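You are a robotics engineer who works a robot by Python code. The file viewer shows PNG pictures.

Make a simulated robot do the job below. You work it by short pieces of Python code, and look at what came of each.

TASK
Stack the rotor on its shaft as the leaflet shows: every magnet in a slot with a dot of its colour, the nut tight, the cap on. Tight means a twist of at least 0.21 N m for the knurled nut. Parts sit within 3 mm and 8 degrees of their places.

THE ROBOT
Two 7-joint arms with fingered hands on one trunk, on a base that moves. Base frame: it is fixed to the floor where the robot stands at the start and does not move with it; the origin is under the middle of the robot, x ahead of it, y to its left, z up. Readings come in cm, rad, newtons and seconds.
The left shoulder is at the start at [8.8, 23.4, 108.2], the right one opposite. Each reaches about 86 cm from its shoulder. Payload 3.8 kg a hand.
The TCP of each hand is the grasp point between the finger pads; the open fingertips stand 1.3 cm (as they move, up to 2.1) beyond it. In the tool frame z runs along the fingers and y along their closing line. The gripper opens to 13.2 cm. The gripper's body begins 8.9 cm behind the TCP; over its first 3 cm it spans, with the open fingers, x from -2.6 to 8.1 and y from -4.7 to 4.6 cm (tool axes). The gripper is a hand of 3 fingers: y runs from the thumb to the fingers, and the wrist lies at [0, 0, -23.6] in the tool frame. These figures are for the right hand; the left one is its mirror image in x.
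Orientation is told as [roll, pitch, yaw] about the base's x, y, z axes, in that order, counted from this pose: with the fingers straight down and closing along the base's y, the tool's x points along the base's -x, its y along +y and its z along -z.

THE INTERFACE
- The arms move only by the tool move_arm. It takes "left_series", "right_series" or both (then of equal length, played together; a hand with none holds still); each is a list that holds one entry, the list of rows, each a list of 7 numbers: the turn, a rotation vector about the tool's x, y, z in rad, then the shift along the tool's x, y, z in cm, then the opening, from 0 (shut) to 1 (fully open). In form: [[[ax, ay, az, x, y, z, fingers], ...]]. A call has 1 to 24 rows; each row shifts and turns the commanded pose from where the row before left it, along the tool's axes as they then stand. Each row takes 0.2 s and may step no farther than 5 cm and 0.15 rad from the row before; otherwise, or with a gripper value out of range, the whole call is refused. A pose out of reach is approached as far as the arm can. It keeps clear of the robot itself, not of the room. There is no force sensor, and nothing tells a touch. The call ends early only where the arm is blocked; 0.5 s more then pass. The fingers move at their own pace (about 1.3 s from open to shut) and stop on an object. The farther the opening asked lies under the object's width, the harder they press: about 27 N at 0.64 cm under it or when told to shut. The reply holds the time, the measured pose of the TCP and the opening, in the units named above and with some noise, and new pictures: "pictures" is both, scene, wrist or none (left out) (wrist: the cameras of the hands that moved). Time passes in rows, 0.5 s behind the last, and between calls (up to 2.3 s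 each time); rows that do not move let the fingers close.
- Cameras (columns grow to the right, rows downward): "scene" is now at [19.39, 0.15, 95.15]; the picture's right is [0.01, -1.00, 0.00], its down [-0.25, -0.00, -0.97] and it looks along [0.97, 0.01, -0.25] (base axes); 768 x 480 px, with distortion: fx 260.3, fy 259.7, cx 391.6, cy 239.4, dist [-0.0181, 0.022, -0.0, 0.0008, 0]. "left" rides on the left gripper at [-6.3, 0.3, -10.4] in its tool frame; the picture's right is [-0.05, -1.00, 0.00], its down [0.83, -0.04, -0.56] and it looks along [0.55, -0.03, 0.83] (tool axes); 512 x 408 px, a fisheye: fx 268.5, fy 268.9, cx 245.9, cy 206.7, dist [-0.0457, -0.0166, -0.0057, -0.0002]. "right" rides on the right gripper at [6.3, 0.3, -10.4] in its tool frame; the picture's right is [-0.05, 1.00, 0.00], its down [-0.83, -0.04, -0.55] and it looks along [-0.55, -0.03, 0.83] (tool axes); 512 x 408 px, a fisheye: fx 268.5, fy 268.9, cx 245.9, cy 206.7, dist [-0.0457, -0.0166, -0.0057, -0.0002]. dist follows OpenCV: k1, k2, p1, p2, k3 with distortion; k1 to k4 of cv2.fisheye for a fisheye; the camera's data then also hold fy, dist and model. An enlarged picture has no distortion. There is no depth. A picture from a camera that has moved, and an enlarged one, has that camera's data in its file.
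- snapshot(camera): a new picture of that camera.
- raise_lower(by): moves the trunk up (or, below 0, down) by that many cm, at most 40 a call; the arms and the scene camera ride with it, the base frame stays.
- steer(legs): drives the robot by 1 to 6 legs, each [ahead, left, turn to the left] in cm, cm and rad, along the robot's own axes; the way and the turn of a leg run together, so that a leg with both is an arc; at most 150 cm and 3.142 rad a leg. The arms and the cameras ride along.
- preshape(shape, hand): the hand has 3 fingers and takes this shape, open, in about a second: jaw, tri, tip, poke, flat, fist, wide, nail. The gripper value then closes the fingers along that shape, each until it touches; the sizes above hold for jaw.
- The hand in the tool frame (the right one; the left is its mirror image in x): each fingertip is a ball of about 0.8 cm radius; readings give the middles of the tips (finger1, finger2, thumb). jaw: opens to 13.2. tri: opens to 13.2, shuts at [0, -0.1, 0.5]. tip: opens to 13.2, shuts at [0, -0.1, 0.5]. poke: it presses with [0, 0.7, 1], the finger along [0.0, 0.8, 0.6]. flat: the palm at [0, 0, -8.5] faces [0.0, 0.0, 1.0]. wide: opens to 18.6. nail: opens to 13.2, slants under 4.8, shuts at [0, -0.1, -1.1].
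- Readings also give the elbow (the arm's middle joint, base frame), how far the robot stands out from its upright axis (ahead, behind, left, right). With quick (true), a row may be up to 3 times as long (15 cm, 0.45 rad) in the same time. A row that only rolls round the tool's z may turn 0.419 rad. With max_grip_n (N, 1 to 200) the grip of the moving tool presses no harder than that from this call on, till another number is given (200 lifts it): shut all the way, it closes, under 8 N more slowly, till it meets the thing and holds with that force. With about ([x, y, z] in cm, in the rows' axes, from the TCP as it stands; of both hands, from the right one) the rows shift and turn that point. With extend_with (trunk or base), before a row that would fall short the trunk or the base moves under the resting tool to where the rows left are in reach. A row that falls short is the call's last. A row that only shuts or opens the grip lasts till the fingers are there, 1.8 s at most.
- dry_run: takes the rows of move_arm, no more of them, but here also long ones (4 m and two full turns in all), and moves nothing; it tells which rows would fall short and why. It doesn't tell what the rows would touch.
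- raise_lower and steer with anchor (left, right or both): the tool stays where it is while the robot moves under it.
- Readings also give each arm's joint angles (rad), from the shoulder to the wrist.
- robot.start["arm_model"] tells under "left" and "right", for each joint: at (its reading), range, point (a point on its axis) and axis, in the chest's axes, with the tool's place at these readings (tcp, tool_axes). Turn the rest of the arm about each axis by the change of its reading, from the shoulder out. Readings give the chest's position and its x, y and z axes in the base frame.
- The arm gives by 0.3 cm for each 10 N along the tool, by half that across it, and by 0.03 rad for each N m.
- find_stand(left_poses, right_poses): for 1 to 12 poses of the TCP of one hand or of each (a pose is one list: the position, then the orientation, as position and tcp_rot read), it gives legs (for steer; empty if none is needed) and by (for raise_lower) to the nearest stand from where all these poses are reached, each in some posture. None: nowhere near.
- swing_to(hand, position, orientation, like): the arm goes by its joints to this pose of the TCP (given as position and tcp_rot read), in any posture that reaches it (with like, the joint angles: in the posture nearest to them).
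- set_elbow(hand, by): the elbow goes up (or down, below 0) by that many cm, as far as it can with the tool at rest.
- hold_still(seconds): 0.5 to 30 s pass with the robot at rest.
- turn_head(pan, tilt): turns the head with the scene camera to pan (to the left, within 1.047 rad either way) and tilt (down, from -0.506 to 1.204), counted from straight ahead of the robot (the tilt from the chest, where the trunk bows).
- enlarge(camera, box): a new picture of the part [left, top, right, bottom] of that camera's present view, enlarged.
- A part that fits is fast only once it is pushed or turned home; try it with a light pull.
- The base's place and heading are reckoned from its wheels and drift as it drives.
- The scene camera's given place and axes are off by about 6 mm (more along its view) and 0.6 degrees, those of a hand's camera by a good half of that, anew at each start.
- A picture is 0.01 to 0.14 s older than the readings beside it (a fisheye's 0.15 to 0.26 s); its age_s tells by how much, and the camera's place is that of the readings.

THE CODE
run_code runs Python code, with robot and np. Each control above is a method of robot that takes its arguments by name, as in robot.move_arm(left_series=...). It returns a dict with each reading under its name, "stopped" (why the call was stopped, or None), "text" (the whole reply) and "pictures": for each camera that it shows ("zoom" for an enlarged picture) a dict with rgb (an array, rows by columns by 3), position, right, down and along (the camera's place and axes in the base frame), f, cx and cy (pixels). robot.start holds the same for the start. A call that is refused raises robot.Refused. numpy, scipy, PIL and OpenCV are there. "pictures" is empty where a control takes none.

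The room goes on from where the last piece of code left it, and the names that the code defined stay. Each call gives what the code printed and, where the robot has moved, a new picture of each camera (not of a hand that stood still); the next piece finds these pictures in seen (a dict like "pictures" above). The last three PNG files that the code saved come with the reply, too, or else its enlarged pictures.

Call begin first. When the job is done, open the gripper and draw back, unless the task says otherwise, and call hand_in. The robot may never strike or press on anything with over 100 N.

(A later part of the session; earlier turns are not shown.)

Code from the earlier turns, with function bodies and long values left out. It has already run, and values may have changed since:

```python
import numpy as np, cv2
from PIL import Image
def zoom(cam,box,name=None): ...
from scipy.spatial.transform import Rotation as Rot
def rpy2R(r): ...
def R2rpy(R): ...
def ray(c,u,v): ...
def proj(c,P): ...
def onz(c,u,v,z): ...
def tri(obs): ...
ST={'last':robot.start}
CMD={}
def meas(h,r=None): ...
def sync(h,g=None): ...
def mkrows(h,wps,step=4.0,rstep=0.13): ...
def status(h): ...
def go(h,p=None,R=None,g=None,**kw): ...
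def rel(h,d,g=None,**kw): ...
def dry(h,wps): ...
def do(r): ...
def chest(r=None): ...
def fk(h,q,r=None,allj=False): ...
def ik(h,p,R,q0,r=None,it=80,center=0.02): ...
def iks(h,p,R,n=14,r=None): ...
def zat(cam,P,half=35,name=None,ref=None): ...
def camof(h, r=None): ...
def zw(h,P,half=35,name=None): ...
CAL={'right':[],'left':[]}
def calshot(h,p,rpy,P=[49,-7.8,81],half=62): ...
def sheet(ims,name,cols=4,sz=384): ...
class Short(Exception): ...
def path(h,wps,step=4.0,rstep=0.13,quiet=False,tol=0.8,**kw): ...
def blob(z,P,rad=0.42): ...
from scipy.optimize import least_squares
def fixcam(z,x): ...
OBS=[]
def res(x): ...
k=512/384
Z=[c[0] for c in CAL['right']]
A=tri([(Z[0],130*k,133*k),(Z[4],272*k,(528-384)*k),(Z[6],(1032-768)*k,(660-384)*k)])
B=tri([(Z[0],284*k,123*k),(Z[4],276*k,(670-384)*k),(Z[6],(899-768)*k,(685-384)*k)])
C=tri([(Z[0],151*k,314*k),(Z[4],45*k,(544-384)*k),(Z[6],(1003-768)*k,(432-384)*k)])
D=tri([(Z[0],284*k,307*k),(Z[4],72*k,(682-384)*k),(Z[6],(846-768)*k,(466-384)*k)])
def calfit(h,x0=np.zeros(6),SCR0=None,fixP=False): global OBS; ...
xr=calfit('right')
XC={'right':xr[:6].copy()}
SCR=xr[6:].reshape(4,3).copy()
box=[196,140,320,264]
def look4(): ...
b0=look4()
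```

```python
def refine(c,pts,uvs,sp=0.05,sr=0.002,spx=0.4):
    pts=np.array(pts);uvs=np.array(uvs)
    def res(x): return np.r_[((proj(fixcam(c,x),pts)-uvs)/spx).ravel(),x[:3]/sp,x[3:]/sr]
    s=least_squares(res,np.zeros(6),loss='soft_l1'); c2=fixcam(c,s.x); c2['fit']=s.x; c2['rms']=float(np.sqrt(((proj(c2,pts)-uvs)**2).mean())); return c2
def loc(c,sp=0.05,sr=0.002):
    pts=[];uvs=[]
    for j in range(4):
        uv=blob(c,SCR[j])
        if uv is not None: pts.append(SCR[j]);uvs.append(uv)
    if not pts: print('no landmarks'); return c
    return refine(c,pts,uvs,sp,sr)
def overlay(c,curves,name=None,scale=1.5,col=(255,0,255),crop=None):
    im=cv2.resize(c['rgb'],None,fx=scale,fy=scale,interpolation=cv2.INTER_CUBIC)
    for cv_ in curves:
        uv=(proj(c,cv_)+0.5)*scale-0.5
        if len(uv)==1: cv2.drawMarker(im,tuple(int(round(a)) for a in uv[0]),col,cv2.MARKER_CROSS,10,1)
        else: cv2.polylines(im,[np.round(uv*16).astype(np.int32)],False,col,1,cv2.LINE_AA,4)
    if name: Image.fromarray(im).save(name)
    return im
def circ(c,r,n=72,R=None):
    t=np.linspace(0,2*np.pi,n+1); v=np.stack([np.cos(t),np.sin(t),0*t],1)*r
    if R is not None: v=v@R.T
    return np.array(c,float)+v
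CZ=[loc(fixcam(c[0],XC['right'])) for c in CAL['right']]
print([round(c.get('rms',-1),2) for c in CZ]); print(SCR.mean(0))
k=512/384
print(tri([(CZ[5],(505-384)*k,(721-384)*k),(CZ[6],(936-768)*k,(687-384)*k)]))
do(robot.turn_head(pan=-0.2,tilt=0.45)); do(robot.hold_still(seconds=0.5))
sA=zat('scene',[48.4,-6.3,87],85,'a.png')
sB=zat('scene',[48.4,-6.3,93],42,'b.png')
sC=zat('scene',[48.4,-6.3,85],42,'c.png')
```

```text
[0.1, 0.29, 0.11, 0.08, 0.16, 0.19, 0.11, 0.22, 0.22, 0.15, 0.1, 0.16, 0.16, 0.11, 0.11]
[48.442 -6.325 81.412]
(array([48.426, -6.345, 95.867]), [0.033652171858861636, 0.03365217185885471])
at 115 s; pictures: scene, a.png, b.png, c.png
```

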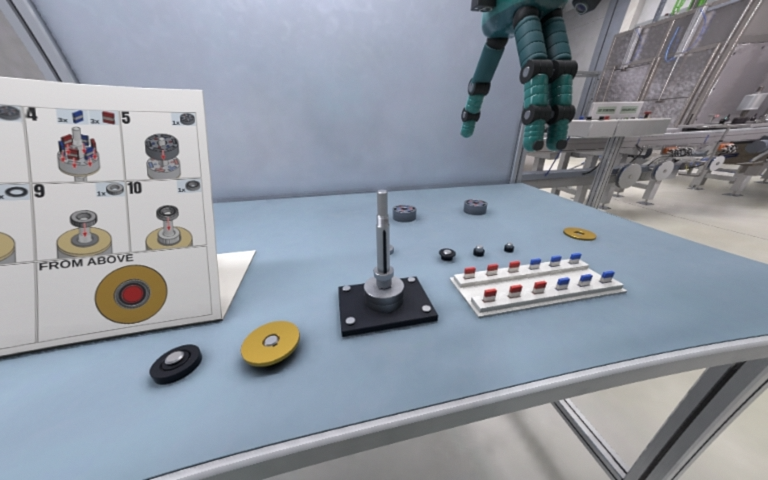

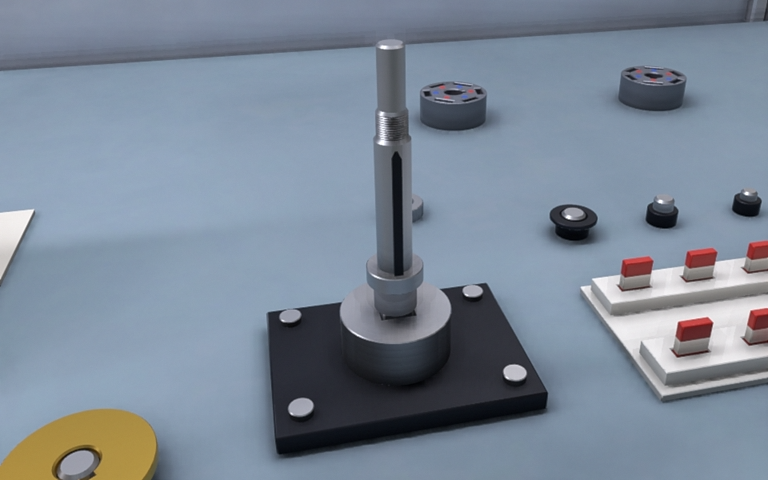

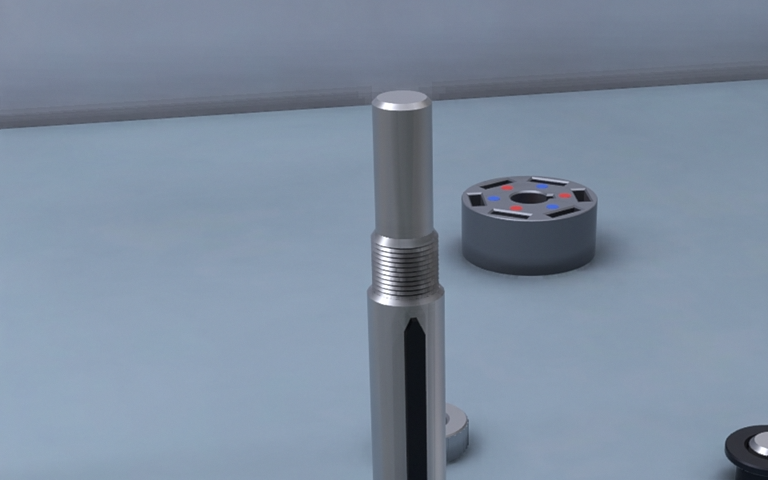

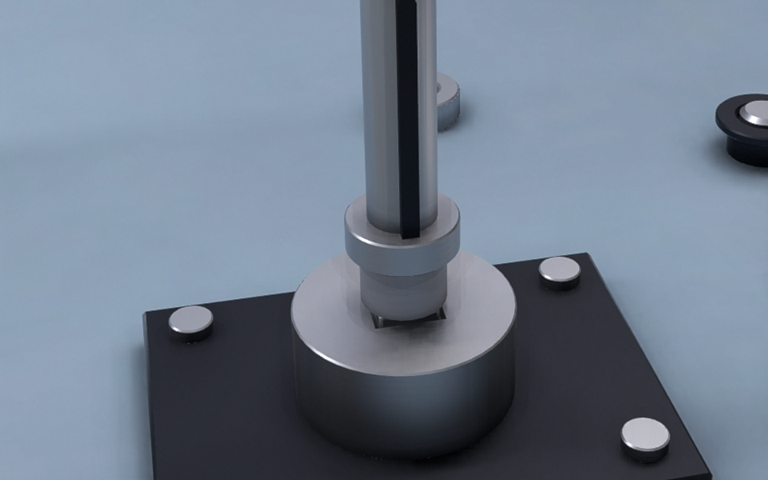

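```python
SH=np.array([48.435,-6.333]); ZT=95.87
def shp(z): return np.array([SH[0],SH[1],z])
c=refine(sA,[SCR[0],SCR[1],SCR[2],SCR[3],shp(ZT)],[(472.5,291),(514.5,372),(290,315.5),(301,407),(390.7,43.7)],0.6,0.012,0.5)
print(c['fit'],c['rms']); XC['scene']=c['fit'].copy()
cB=fixcam(sB,XC['scene']);cC=fixcam(sC,XC['scene'])
def hz(c,u,v,r=0):  # height on the shaft's near side
    o,d=ray(c,u,v); t=(SH-o[:2])@d[:2]/(d[:2]@d[:2]); P=o+d*(t-r/np.linalg.norm(d[:2])); return P
for nm,cc,u,v,r_ in [('top',cB,402,97,0),('thread top',cB,404,247,0.6),('thread bottom',cB,405,296,0.6),('body top',cB,406,307,0.7),('key tip',cB,413,318,0.85),('key full',cB,415,336,0.85),('key bottom',cC,410,237,0.85),('collar near edge',cC,402,248,1.1),('boss near edge',cC,404,374,2.2)]:
    print(nm,hz(cc,u,v,r_))
for nm,cc,u1,u2,v in [('top',cB,372.5,431.5,110),('thread',cB,371,438,260),('body',cB,367.5,445,320),('collar',cC,345,460,220),('boss',cC,291,516,310),('key',cB,405,425,345)]:
    print(nm,np.linalg.norm(hz(cc,u1,v)-hz(cc,u2,v)))
```

```text
[-0.466  0.257  0.514  0.009  0.002  0.004] 0.3858671473334762
top [48.436 -6.326 95.936]
thread top [47.847 -6.209 93.077]
thread bottom [47.847 -6.21  92.031]
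body top [47.746 -6.209 91.833]
key tip [47.575 -6.318 91.655]
key full [47.568 -6.352 91.26 ]
key bottom [47.569 -6.346 85.733]
collar near edge [47.354 -6.128 85.617]
boss near edge [46.271 -5.935 83.094]
top 1.1436851990012036
thread 1.3584333490138307
body 1.6005580061640312
collar 2.5643573350997007
boss 5.142374327984567
key 0.4167607989599936
at 115 s; pictures: none, as the robot has not moved
```

```python
def rest(s=0.5): return do(robot.hold_still(seconds=s))
go('right',[44,-17,101],rpy2R([0,0,np.pi-0.35]),0.12); rest(1.5)
print(ST['last']['right_width'],ST['last']['right_fingertips'])
f1=zat('scene',[44,-17,104],75,'a.png')
f2=zw('right',[44,-17,100.5],60,'b.png')
go('right',[44,-17,101],rpy2R([0,0,np.pi/2-0.35]),0.12); rest(0.5)
f3=zat('scene',[44,-17,104],75,'c.png')
```

```text
right t 117.5 pos [ 44.01 -16.96 100.97] rpy [0.002 0.003 2.797] w 1.63 err [ 0.01  0.04 -0.03] rerr [-0.003 -0.002  0.005] stopped None
1.62 [[1.15, 1.57, 0.52], [-1.22, 1.64, 0.5], [0.03, -1.65, 0.41]]
right t 121.9 pos [ 44.01 -17.03 101.17] rpy [0.001 0.001 1.219] w 1.62 err [ 0.01 -0.03  0.17] rerr [-0.001  0.001 -0.002] stopped None
at 122 s; pictures: scene, right, a.png, b.png, c.png
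```

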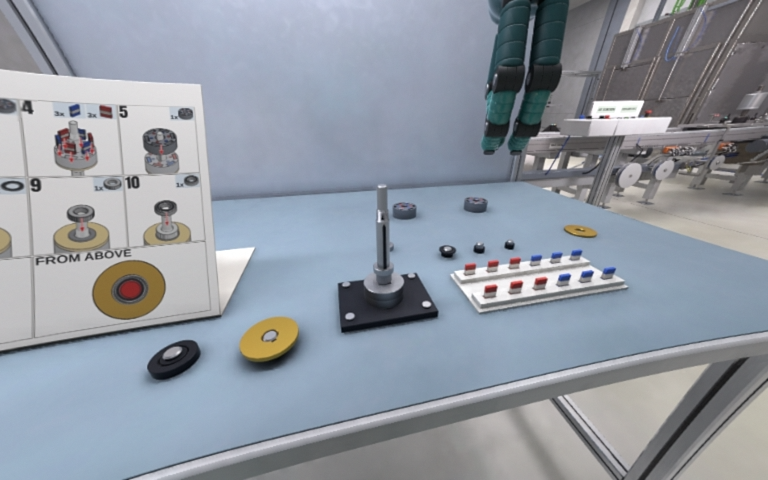

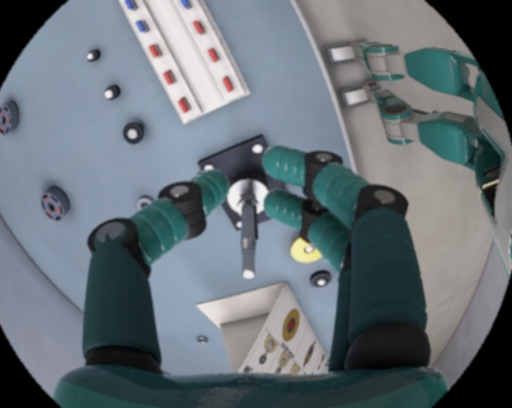

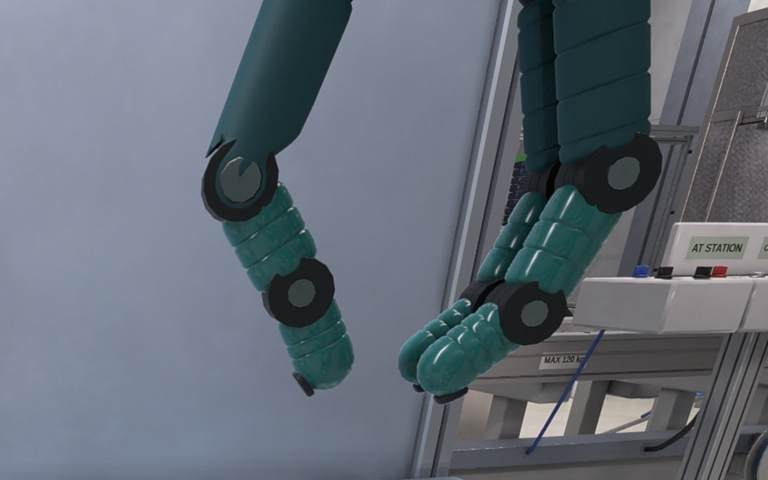

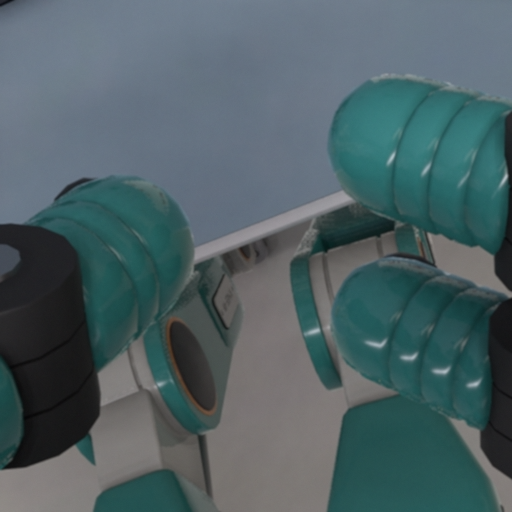

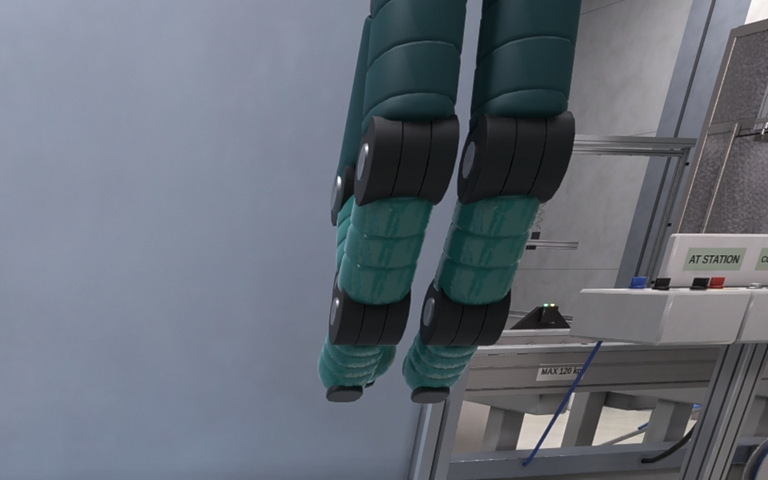

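```python
def ortho(c,O,ex,ey,half=(3,3),ppc=100,grid=1.0,name=None):
    # picture right = ex, picture up = ey
    ex=np.array(ex,float);ey=np.array(ey,float)
    W=int(2*half[0]*ppc);H=int(2*half[1]*ppc)
    u,v=np.meshgrid((np.arange(W)-W/2)/ppc,(H/2-np.arange(H))/ppc)
    P=np.array(O,float)+u.reshape(-1,1)*ex+v.reshape(-1,1)*ey
    uv=proj(c,P).reshape(H,W,2).astype(np.float32)
    im=cv2.remap(c['rgb'],uv[...,0],uv[...,1],cv2.INTER_CUBIC)
    if grid:
        for a in np.arange(-np.floor(half[0]/grid),np.floor(half[0]/grid)+.1)*grid:
            for b in np.arange(-np.floor(half[1]/grid),np.floor(half[1]/grid)+.1)*grid:
                cv2.drawMarker(im,(int(round(W/2+a*ppc)),int(round(H/2-b*ppc))),(255,255,0) if (a==0 and b==0) else (255,0,255),cv2.MARKER_CROSS,9,1)
    if name: Image.fromarray(im).save(name)
    return im
def top(c,O,half=3,ppc=100,grid=1.0,name=None): return ortho(c,O,[0,-1,0],[1,0,0],(half,half),ppc,grid,name)
Rt=rpy2R([0.002,0.003,2.797]);pt=np.array([44.01,-16.96,100.97])
c=fixcam(f1,XC['scene'])
ortho(c,pt+Rt@[0,0,-2.5],Rt[:,1],-Rt[:,2],(8,5),60,1,'a.png')
go('right',[47,-26,101],rpy2R([0,0,np.pi/2]),1.0)
def shot(h,P,half=35,name=None):
    z=zw(h,P,half,name); return fixcam(z,XC[h])
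go('right',[47,-26,89]); rest()
m1=shot('right',[46,-22,82.5],45,'b.png')
go('right',[41,-22,91],rpy2R([0,0,0.3])); rest()
m2=shot('right',[46,-22,82.5],45,'c.png')
```

```text
right t 123.4 pos [ 47.32 -25.89 101.19] rpy [ 0.005 -0.003  1.57 ] w 11.69 err [0.32 0.11 0.19] rerr [ 0.003  0.005 -0.001] stopped None
right t 124.5 pos [ 47.28 -25.9   89.  ] rpy [0.003 0.    1.567] w 13.19 err [0.28 0.1  0.  ] rerr [ 0.     0.003 -0.004] stopped None
right t 127.6 pos [ 41.02 -21.87  91.04] rpy [0.    0.    0.303] w 13.19 err [0.02 0.13 0.04] rerr [-0.    -0.     0.003] stopped None
at 128 s; pictures: scene, right, a.png, b.png, c.png
```

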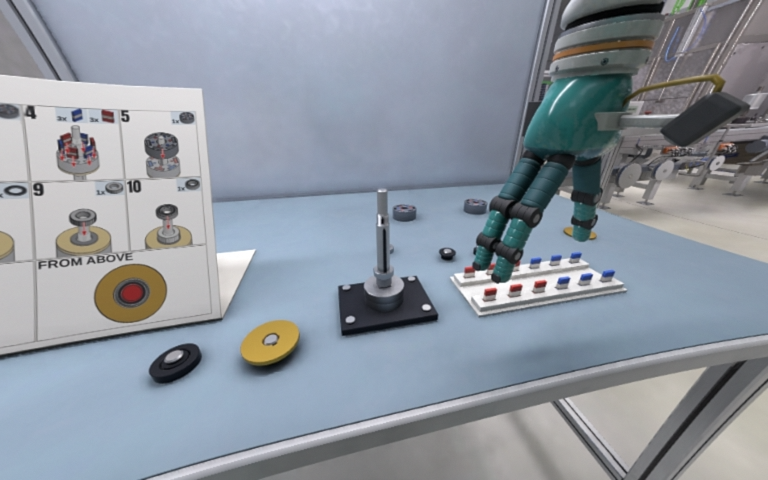

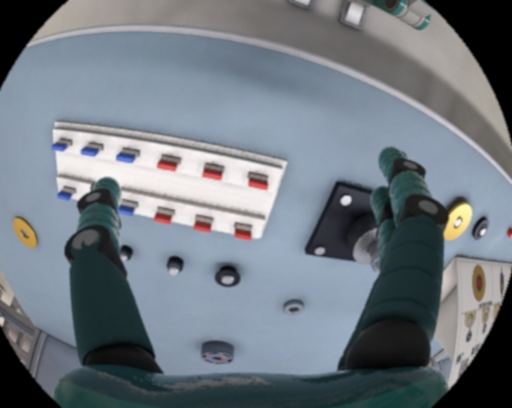

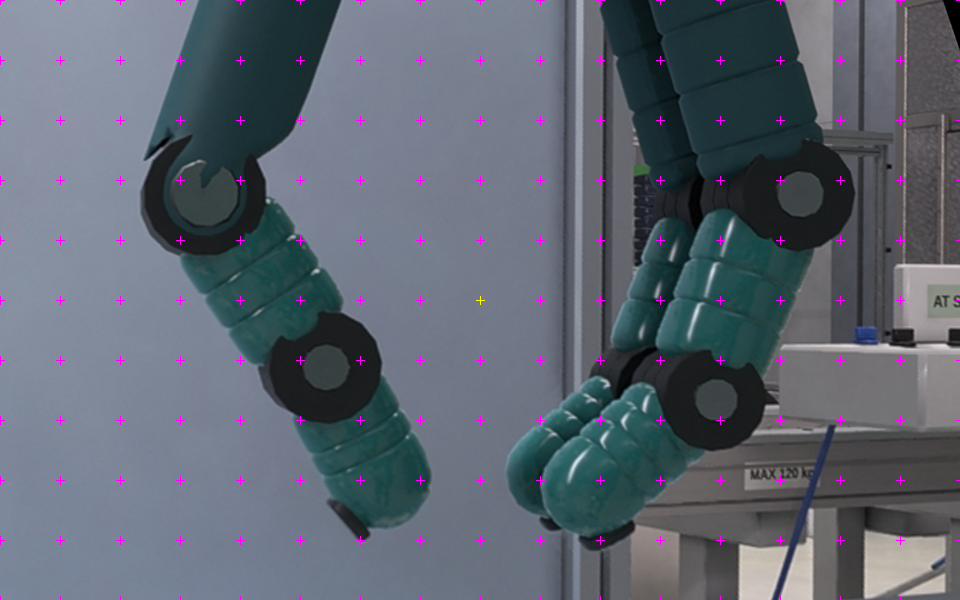

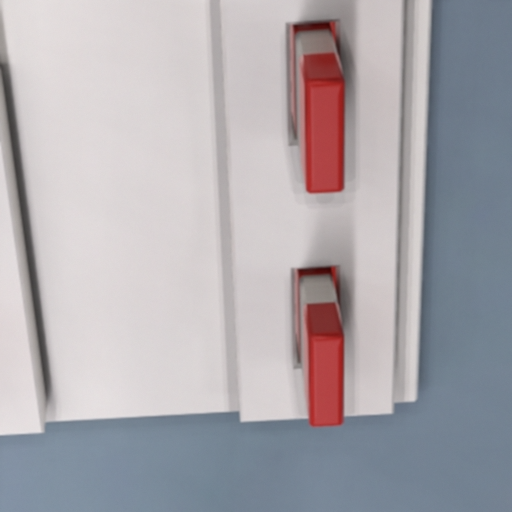

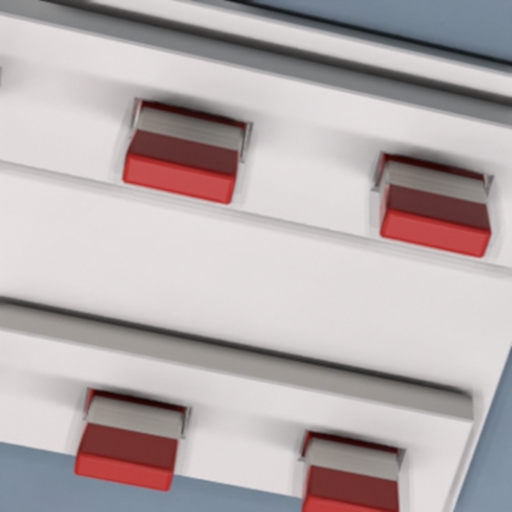

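```python
# magnet nearest the shaft, front row
for a,b in [((308,336),(381,236)),((344,335),(383,213)),((311,426),(484,257)),((343,424),(490,233)),((305,82),(123,181)),((344,81),(128,155)),((307,192),(230,204)),((343,190),(237,177))]:
    print(tri([(m1,*a),(m2,*b)]))
print('slot corners')
for a,b in [((340,266),(382,151)),((291,268),(373,190)),((340,19),(135,98))]:
    print(tri([(m1,*a),(m2,*b)]))
top(m1,[45.5,-21,82.6],4,80,1,'a.png');top(m2,[45.5,-21,82.6],4,80,1,'b.png');
```

```text
(array([ 45.545, -20.536,  82.623]), [0.057593696759021616, 0.05759369675902711])
(array([ 45.068, -20.638,  82.796]), [0.06435671329744606, 0.0643567132974537])
(array([ 45.492, -18.956,  82.634]), [0.061343209446433775, 0.061343209446437105])
(array([ 45.039, -19.011,  82.698]), [0.06777441038910624, 0.06777441038910437])
(array([ 45.61 , -24.389,  82.639]), [0.051519121020245646, 0.0515191210202546])
(array([ 45.138, -24.394,  82.7  ]), [0.06410196657852989, 0.0641019665785155])
(array([ 45.579, -22.818,  82.635]), [0.061591191182057636, 0.06159119118205298])
(array([ 45.114, -22.816,  82.636]), [0.07031938972602426, 0.07031938972601605])
slot corners
(array([ 44.939, -20.677,  81.036]), [0.06566813908430058, 0.06566813908430272])
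(array([ 45.66 , -20.633,  80.97 ]), [0.07067655136449348, 0.07067655136449216])
(array([ 45.02 , -24.539,  81.056]), [0.07058190708182842, 0.07058190708182024])
at 128 s; pictures: a.png, b.png
```

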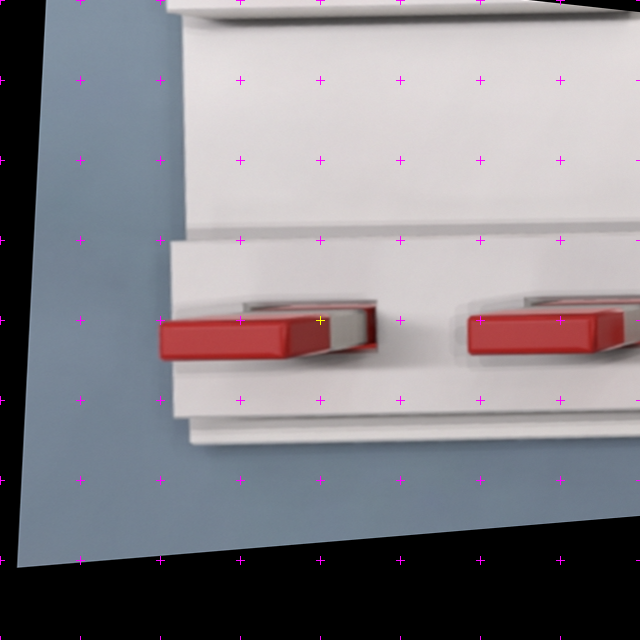

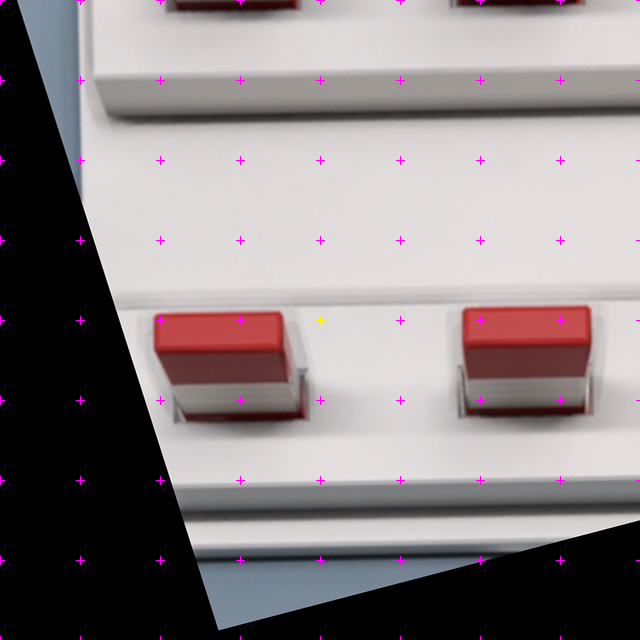

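```python
go('right',[45,-30,96],rpy2R([0,0,0.3]))
go('right',[55,-48,90],rpy2R([0,0,0.3])); rest()
d1=shot('right',[61,-51,80.5],60,'a.png')
go('right',[54,-46,92],rpy2R([0,-0.5,0.1])); rest()
d2=shot('right',[61,-51,80.5],60,'b.png')
```

```text
right t 129.2 pos [ 44.84 -29.94  96.06] rpy [ 0.003 -0.001  0.304] w 13.19 err [-0.16  0.06  0.06] rerr [ 0.003 -0.     0.004] stopped None
right t 130.8 pos [ 54.95 -47.92  89.84] rpy [0.004 0.001 0.304] w 13.12 err [-0.05  0.08 -0.16] rerr [0.004 0.002 0.004] stopped None
right t 132.6 pos [ 53.99 -45.76  92.01] rpy [-0.003 -0.498  0.102] w 13.12 err [-0.01  0.24  0.01] rerr [-0.003  0.002  0.001] stopped None
at 133 s; pictures: scene, right, a.png, b.png
```

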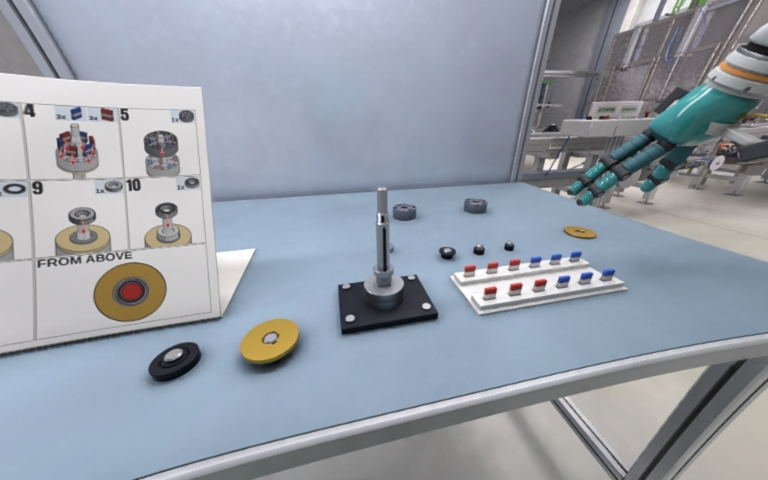

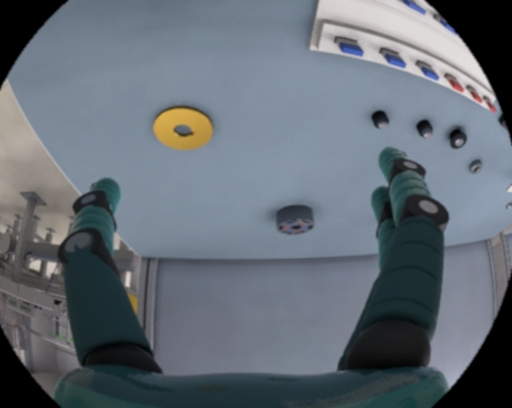

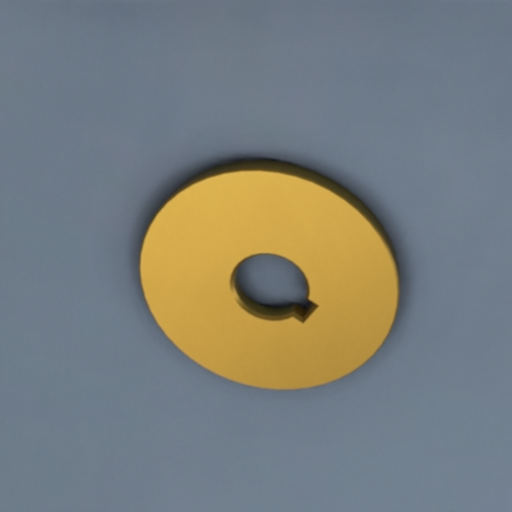

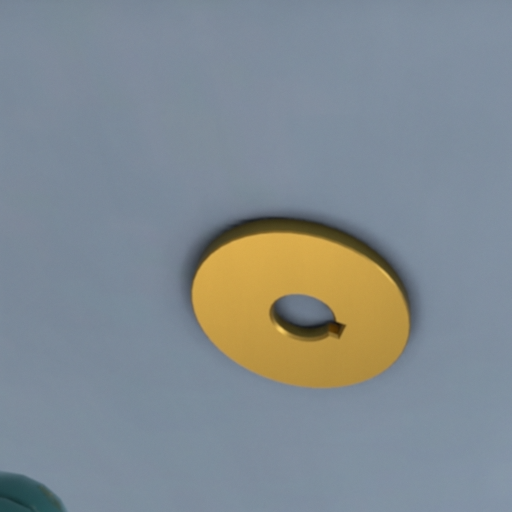

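```python
from scipy.ndimage import map_coordinates, gaussian_filter
def chan(c,kind):
    a=c['rgb'].astype(float)
    if kind=='gray': return a.mean(2)
    if kind=='brass': return a[...,0]-a[...,2]
    if kind=='R': return a[...,0]
    if kind=='red': return a[...,0]-a[...,1]
    if kind=='blue': return a[...,2]-a[...,0]
def edges(c,pts,cen,kind,sign,rng=8,minG=2.0):
    # search outward from the projected centre; sign=+1: brighter inside
    g=gaussian_filter(chan(c,kind),0.8); uv=proj(c,pts)
    t=np.roll(uv,-1,0)-np.roll(uv,1,0); n=np.stack([t[:,1],-t[:,0]],1); n/=np.linalg.norm(n,axis=1,keepdims=True)
    n*=np.sign(((uv-proj(c,cen)[0])*n).sum(1,keepdims=True))
    s=np.arange(-rng,rng+.01,0.25); out=[]
    for i in range(len(uv)):
        q=uv[i]+s[:,None]*n[i]
        if q.min()<1 or q[:,0].max()>g.shape[1]-2 or q[:,1].max()>g.shape[0]-2: continue
        pr=map_coordinates(g,[q[:,1],q[:,0]],order=1); d=np.gradient(pr,0.25)
        d=np.abs(d) if sign==0 else -sign*d
        d=gaussian_filter(d,2);j=d.argmax()
        if d[j]>minG and 1<j<len(s)-2: out.append((i,q[j],n[i]))
    return out
def fitcirc(cs,cen,r,kind,sign,free='xyzr',rng=(14,6,3),minG=2.0,mask=None,R=None,tilt=False):
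    x=np.r_[cen,r,0,0].astype(float); idx=['xyzr'.index(a) for a in free]+([4,5] if tilt else [])
    def pts(x): return circ(x[:3],x[3],120,Rot.from_rotvec([x[4],x[5],0]).as_matrix()@(np.eye(3) if R is None else R))[:-1]
    for rg in rng:
        E=[[e for e in edges(c,pts(x),x[:3],kind,sign,rg,minG) if mask is None or mask(c,e,pts(x)[e[0]])] for c in cs]
        def res(y):
            xx=x.copy();xx[idx]=y;P=pts(xx);o=[]
            for c,e in zip(cs,E):
                if not e: continue
                uv=proj(c,P); o.append([(uv[i]-q)@n for i,q,n in e])
            return np.concatenate(o)
        s=least_squares(res,x[idx],loss='cauchy',f_scale=max(0.5,rg/6)); x[idx]=s.x
    print('circle',x if tilt else x[:4],'n',[len(e) for e in E],'med',round(float(np.median(np.abs(s.fun))),2))
    return x if tilt else x[:4]
P,_=tri([(d1,270,285),(d2,301,316)]);print(P)
x=fitcirc([d1,d2],P,2.8,'R',1,rng=(20,8,3))
D2=x.copy()
overlay(d1,[circ(x[:3],x[3])],'a.png'); top(d1,x[:3],3.3,100,1,'b.png')
go('right',[45,-20,104],rpy2R([0,0,0.3]))
go('right',[40,5,104],rpy2R([0,0,0.3]))
```

```text
[ 62.355 -51.441  80.244]
circle [ 62.467 -51.419  80.189   2.959] n [120, 120] med 0.27
right t 135.2 pos [ 45.12 -19.91 104.22] rpy [-0.001  0.003  0.306] w 13.12 err [0.12 0.09 0.22] rerr [-0.002  0.003  0.006] stopped None
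right t 137.1 pos [ 39.99   5.01 104.34] rpy [0.002 0.004 0.304] w 13.12 err [-0.01  0.01  0.34] rerr [0.001 0.004 0.004] stopped None
at 137 s; pictures: scene, right, a.png, b.png
```

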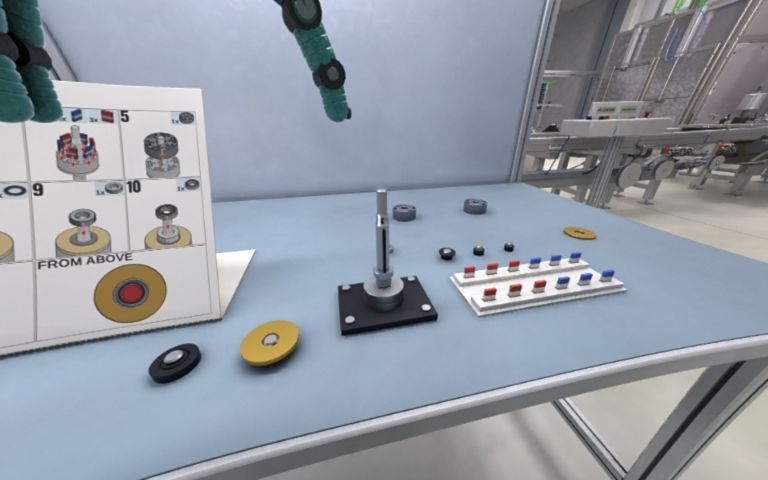

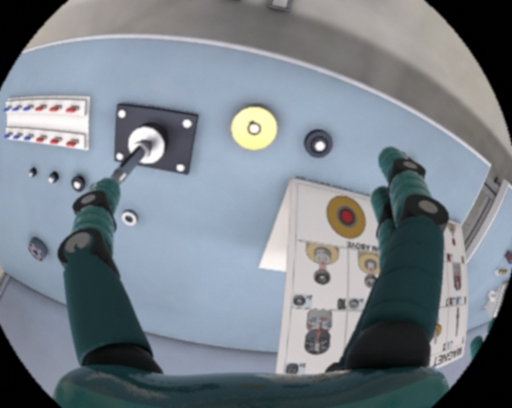

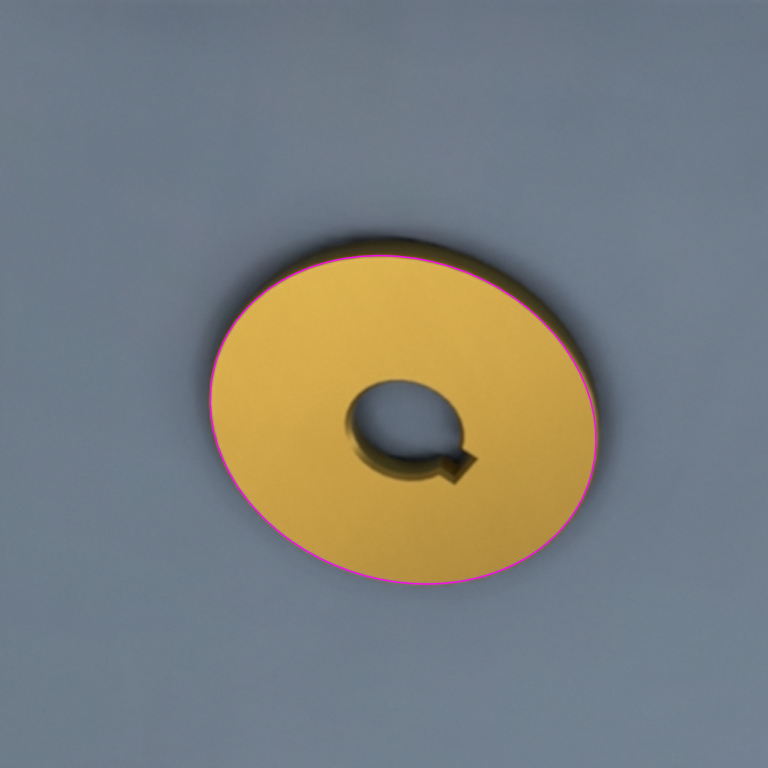

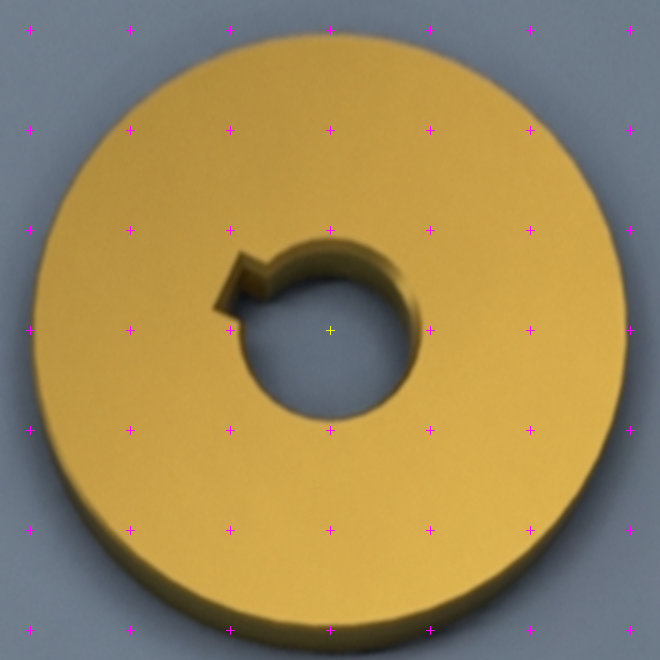

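```python
sync('left'); go('left',[38,34,110],rpy2R([0,0,0]))
go('right',g=0.7)
go('right',[41,7,90],rpy2R([0,0,0.3])); rest()
e1=shot('right',[43.5,7,81.2],60,'a.png')
go('right',[43,5,90],rpy2R([0,0,1.3])); rest()
e2=shot('right',[43.5,7,81.2],60,'b.png')
x=fitcirc([e1,e2],[43.5,7,81.2],2.96,'R',1,rng=(25,8,3)); D1=x.copy()
top(e1,x[:3],3.3,100,1,'a.png');top(e2,x[:3],3.3,100,1,'b.png');
```

```text
left t 138.6 pos [ 38.29  34.1  110.  ] rpy [-0.003  0.005  0.   ] w 13.18 err [ 0.29  0.1  -0.  ] rerr [-0.003  0.005  0.   ] stopped None
right t 140.2 pos [ 40.02   5.14 104.27] rpy [0.002 0.004 0.304] w 8.91 err [0.02 0.14 0.27] rerr [0.001 0.004 0.004] stopped None
right t 141.5 pos [40.85  7.12 90.24] rpy [0.002 0.004 0.304] w 8.96 err [-0.15  0.12  0.24] rerr [0.001 0.004 0.004] stopped None
right t 143.9 pos [43.03  4.95 90.12] rpy [0.006 0.003 1.307] w 8.96 err [ 0.03 -0.05  0.12] rerr [-0.001  0.007  0.007] stopped None
circle [43.742  7.091 81.707  2.897] n [15, 120] med 0.12
at 144 s; pictures: scene, right, left, a.png, b.png
```

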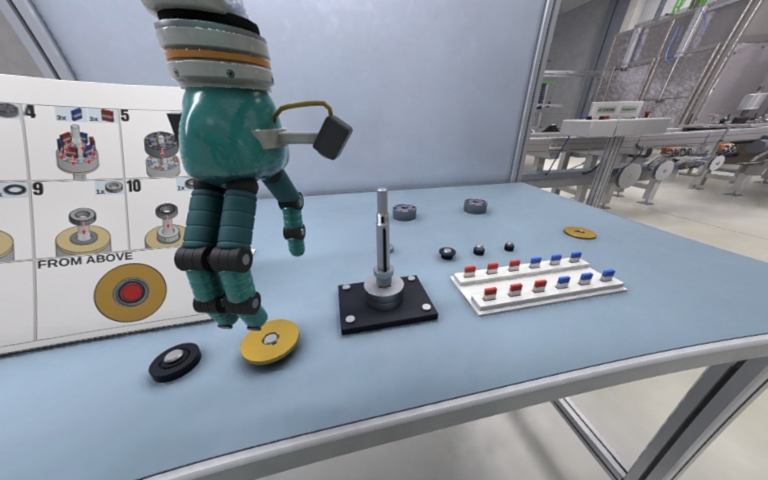

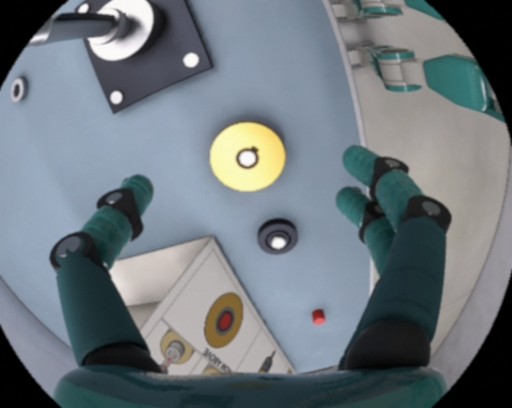

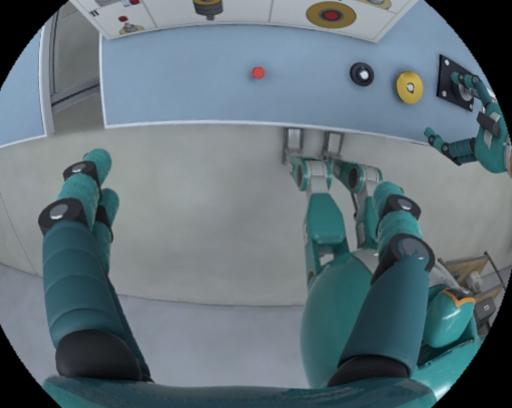

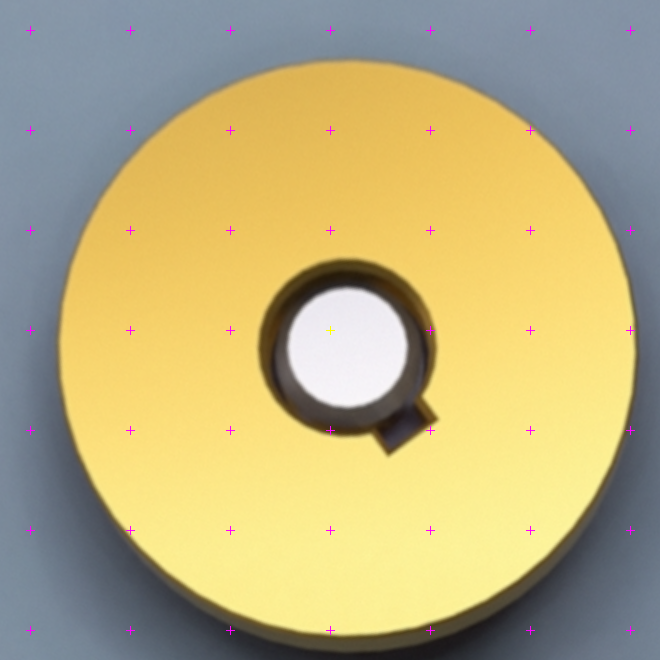

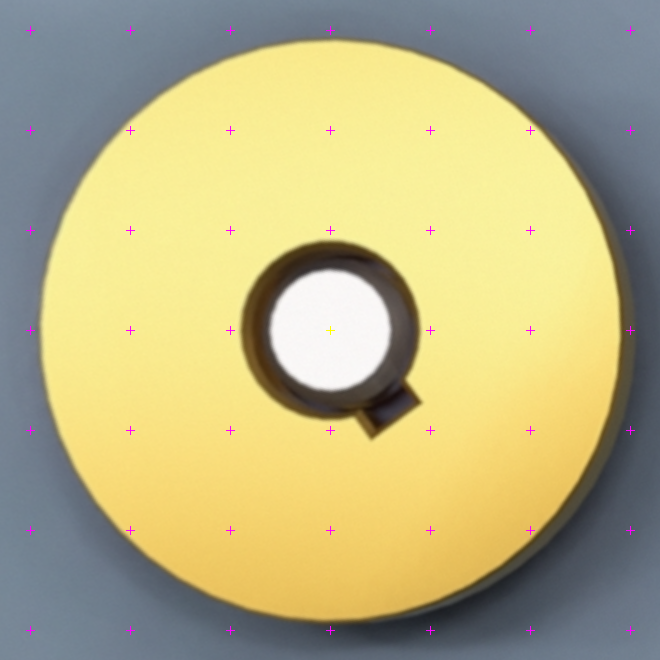

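```python
def uvtop(c,O,px,py,half=3.3,ppc=100):
    P=np.array(O[:3],float)+np.array([(half*ppc-py)/ppc,-(px-half*ppc)/ppc,0]); return proj(c,P)[0]
P,e=tri([(e1,*uvtop(e1,x,347.5,347.5)),(e2,*uvtop(e2,x,330,330))]);print(P,e)
D1=fitcirc([e1,e2],P,2.96,'R',1,rng=(10,5,3))
print(fitcirc([e1],D1[:3],2.96,'R',1,free='xyz',rng=(5,3)),fitcirc([e2],D1[:3],2.96,'R',1,free='xyz',rng=(5,3)))
sd=fixcam(zat('scene',D1[:3],40),XC['scene'])
overlay(sd,[circ(D1[:3],3),circ(D1[:3]-[0,0,0.4],3)],'a.png',1.3);
```

```text
[43.657  6.994 81.718] [0.11686296456422558, 0.11686296456422379]
circle [43.566  6.922 81.704  2.874] n [120, 27] med 0.18
circle [43.82   6.969 81.128  2.96 ] n [120] med 0.08
circle [43.696  7.033 81.627  2.96 ] n [57] med 0.56
[43.82   6.969 81.128  2.96 ] [43.696  7.033 81.627  2.96 ]
at 144 s; pictures: a.png
```

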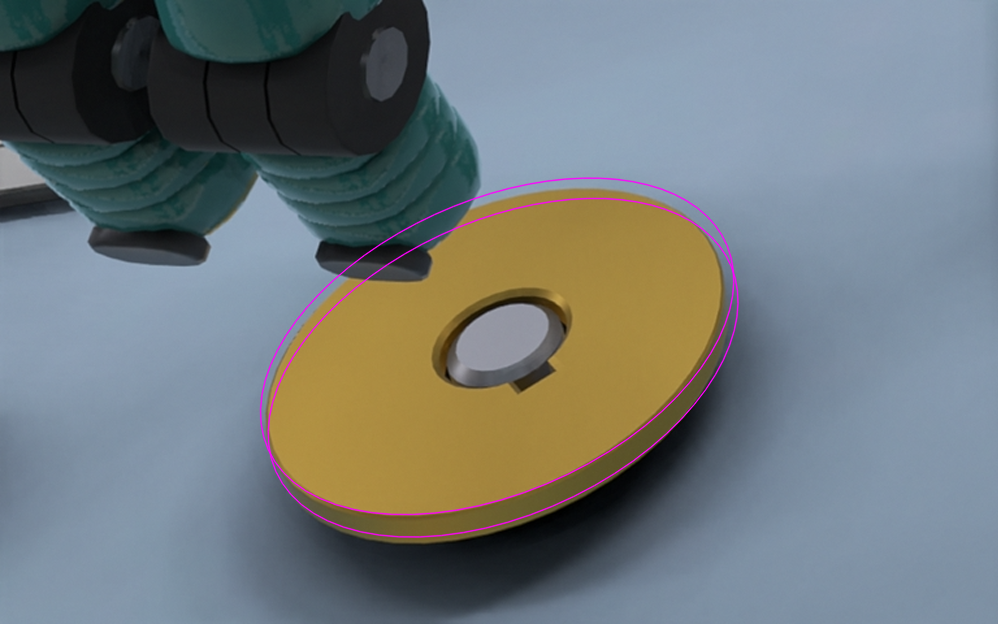

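```python
def applyfit(c,cref0,cref1):
    # move camera c as cref0 -> cref1 (same pose)
    c=dict(c)
    for k in ['position','right','down','along']: c[k]=cref1[k]
    return c
def shot2(h,P,half=40,name=None,lh=None):
    if h=='scene':
        a=fixcam(zat('scene',[48.4,-6.3,81.4],45),XC['scene']); a2=loc(a,0.12,0.004)
        z=zat('scene',P,half,name)
    else:
        cn=camof(h); uv=proj(cn,SCR); lo=np.maximum(uv.min(0)-14,0); hi=np.minimum(uv.max(0)+14,[512,408])
        a=fixcam(zoom(h,[int(lo[0]),int(lo[1]),int(hi[0]),int(hi[1])]),XC[h]); a2=loc(a,0.07,0.0025)
        z=zw(h,P,half,name)
    print(h,'fit',a2.get('fit'),a2.get('rms'))
    return applyfit(z,a,a2)
e2=shot2('right',[43.7,7,81.4],55)
go('right',[43.7,7.0,90],rpy2R([0,0,0.65])); rest()
e1=shot2('right',[43.7,7,81.4],55)
sd=shot2('scene',[43.7,7,81.4],40)
for c in [e1,e2]: print(fitcirc([c],[43.75,7.05,81.4],2.93,'R',1,free='xyr',rng=(20,8,3)))
x=fitcirc([e1,e2],[43.75,7.05,81.4],2.93,'R',1,rng=(10,5,3))
x=fitcirc([e1,e2,sd],x[:3],x[3],'R',1,rng=(10,5,3)); D1=x
overlay(sd,[circ(D1[:3],D1[3]),circ(D1[:3]-[0,0,0.4],D1[3])],'a.png',1.3);
```

```text
right fit [ 0.042 -0.043  0.003  0.001  0.001  0.001] 0.08097629185393851
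right t 145.8 pos [43.62  6.99 90.04] rpy [0.002 0.001 0.652] w 8.96 err [-0.08 -0.01  0.04] rerr [0.001 0.002 0.002] stopped None
right fit [ 0.055  0.009  0.043 -0.001  0.001  0.001] 0.2339936548608601
scene fit [-0.003 -0.029 -0.11   0.     0.001  0.001] 0.05735788755265136
circle [43.718  7.172 81.4    2.943] n [120] med 0.01
[43.718  7.172 81.4    2.943]
circle [43.699  7.181 81.4    2.939] n [120] med 0.01
[43.699  7.181 81.4    2.939]
circle [43.696  7.157 81.468  2.931] n [120, 120] med 0.24
circle [43.694  7.152 81.48   2.929] n [120, 120, 70] med 0.27
at 146 s; pictures: scene, right, a.png
```

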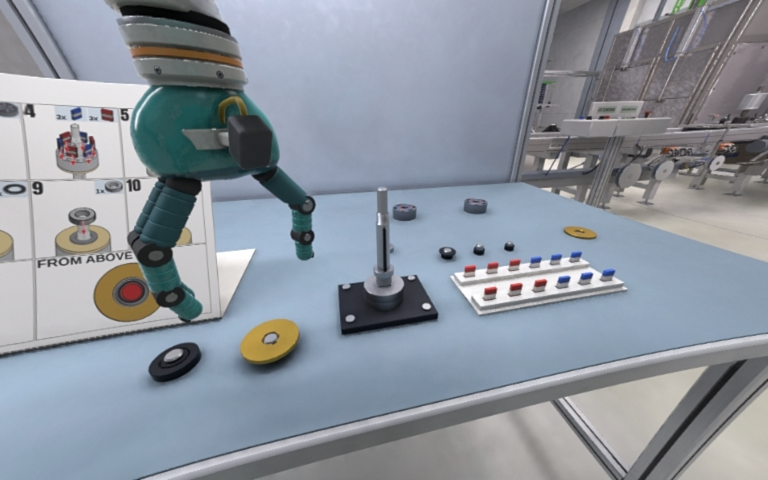

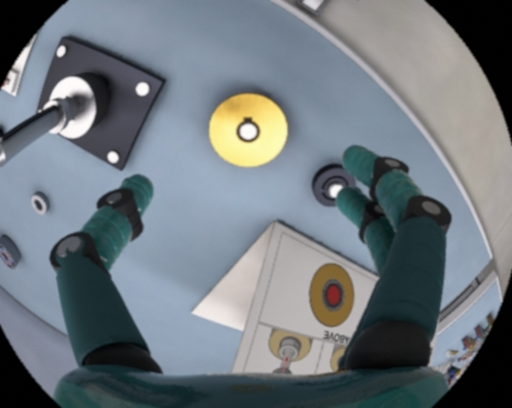

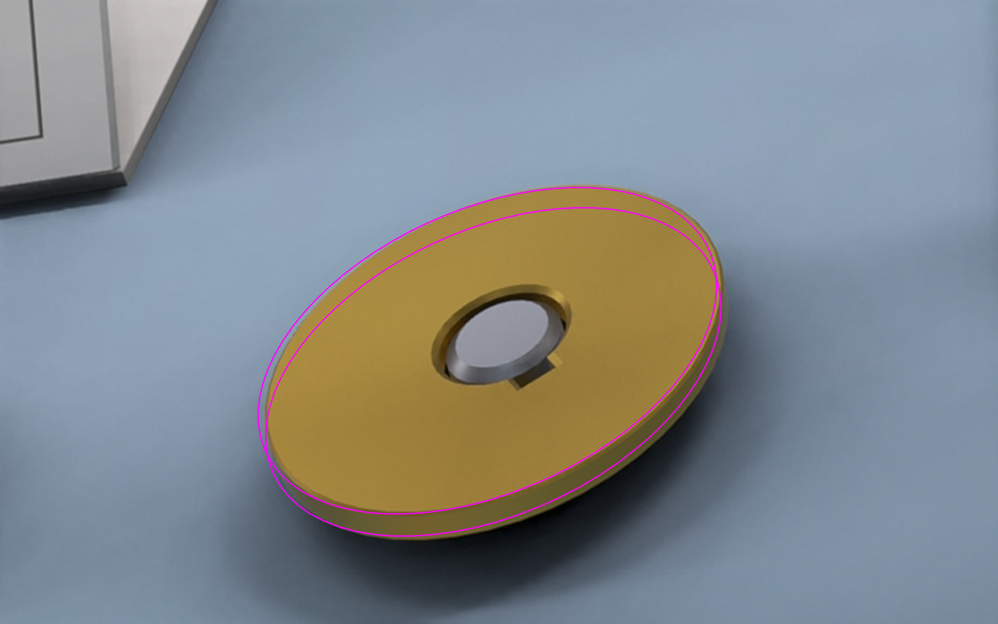

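```python
D1=np.array([43.71,7.175,81.42,2.94])
def intool(h,c,P):
    # world point measured with camera c -> tool frame (camera rigid with tool)
    p0,R0_=meas(h,robot.start); c0=fixcam(robot.start['pictures'][h],XC[h])
    return None
# camera in tool frame, from the stated mount + fit
def camtool(h):
    s=1 if h=='right' else -1
    ps=[];Ms=[]
    for z,(p,R) in CAL[h]:
        c=fixcam(z,XC[h]); ps.append(R.T@(c['position']-p)); Ms.append(R.T@np.array([c['right'],c['down'],c['along']]).T)
    return np.median(ps,0),Rot.from_matrix(np.array(Ms)).mean().as_matrix()
CT={'right':camtool('right')}; print(CT)
def toolcam(h,c):
    c=dict(c); c['position']=CT[h][0]; c['right'],c['down'],c['along']=CT[h][1].T; return c
def toolpose(h,c):
    M=np.array([c['right'],c['down'],c['along']]).T; R=Rot.from_matrix(M@CT[h][1].T).as_matrix(); return np.array(c['position'])-R@CT[h][0],R
Rg=rpy2R([0,0,0.95]); pg=D1[:3]-Rg[:,1]*0.12; pg[2]=81.65
go('right',pg+[0,0,3],Rg,0.58); rest()
go('right',pg+[0,0,0.0],step=1.5); rest()
g1=shot2('right',D1[:3],95,'a.png')
p,R=toolpose('right',g1); print(p,R2rpy(R),pg)
x=fitcirc([g1],D1[:3],2.94,'R',1,free='xyz',rng=(14,6,3)); print('disc in tool',R.T@(x[:3]-p), ST['last']['right_fingertips'])
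sd=zat('scene',D1[:3],55,'b.png')
```

```text
{'right': (array([  6.184,   0.242, -10.632]), array([[-0.048, -0.831, -0.554],
       [ 0.999, -0.038, -0.03 ],
       [ 0.004, -0.555,  0.832]]))}
right t 147.3 pos [43.98  7.18 84.8 ] rpy [ 0.007 -0.002  0.954] w 6.97 err [0.172 0.075 0.15 ] rerr [0.006 0.005 0.004] stopped None
right t 148.7 pos [43.85  7.13 81.82] rpy [ 0.007 -0.003  0.952] w 7.55 err [0.042 0.025 0.17 ] rerr [0.007 0.004 0.002] stopped None
no landmarks
right fit None None
[43.914  7.159 81.608] [ 0.007 -0.001  0.954] [43.808  7.105 81.65 ]
circle [43.729  7.115 81.299  2.94 ] n [111] med 0.25
disc in tool [0.143 0.124 0.31 ] [[1.29, 4.59, 0.43], [-1.18, 4.6, 0.47], [-0.06, -4.69, 0.33]]
at 149 s; pictures: scene, right, a.png, b.png
```

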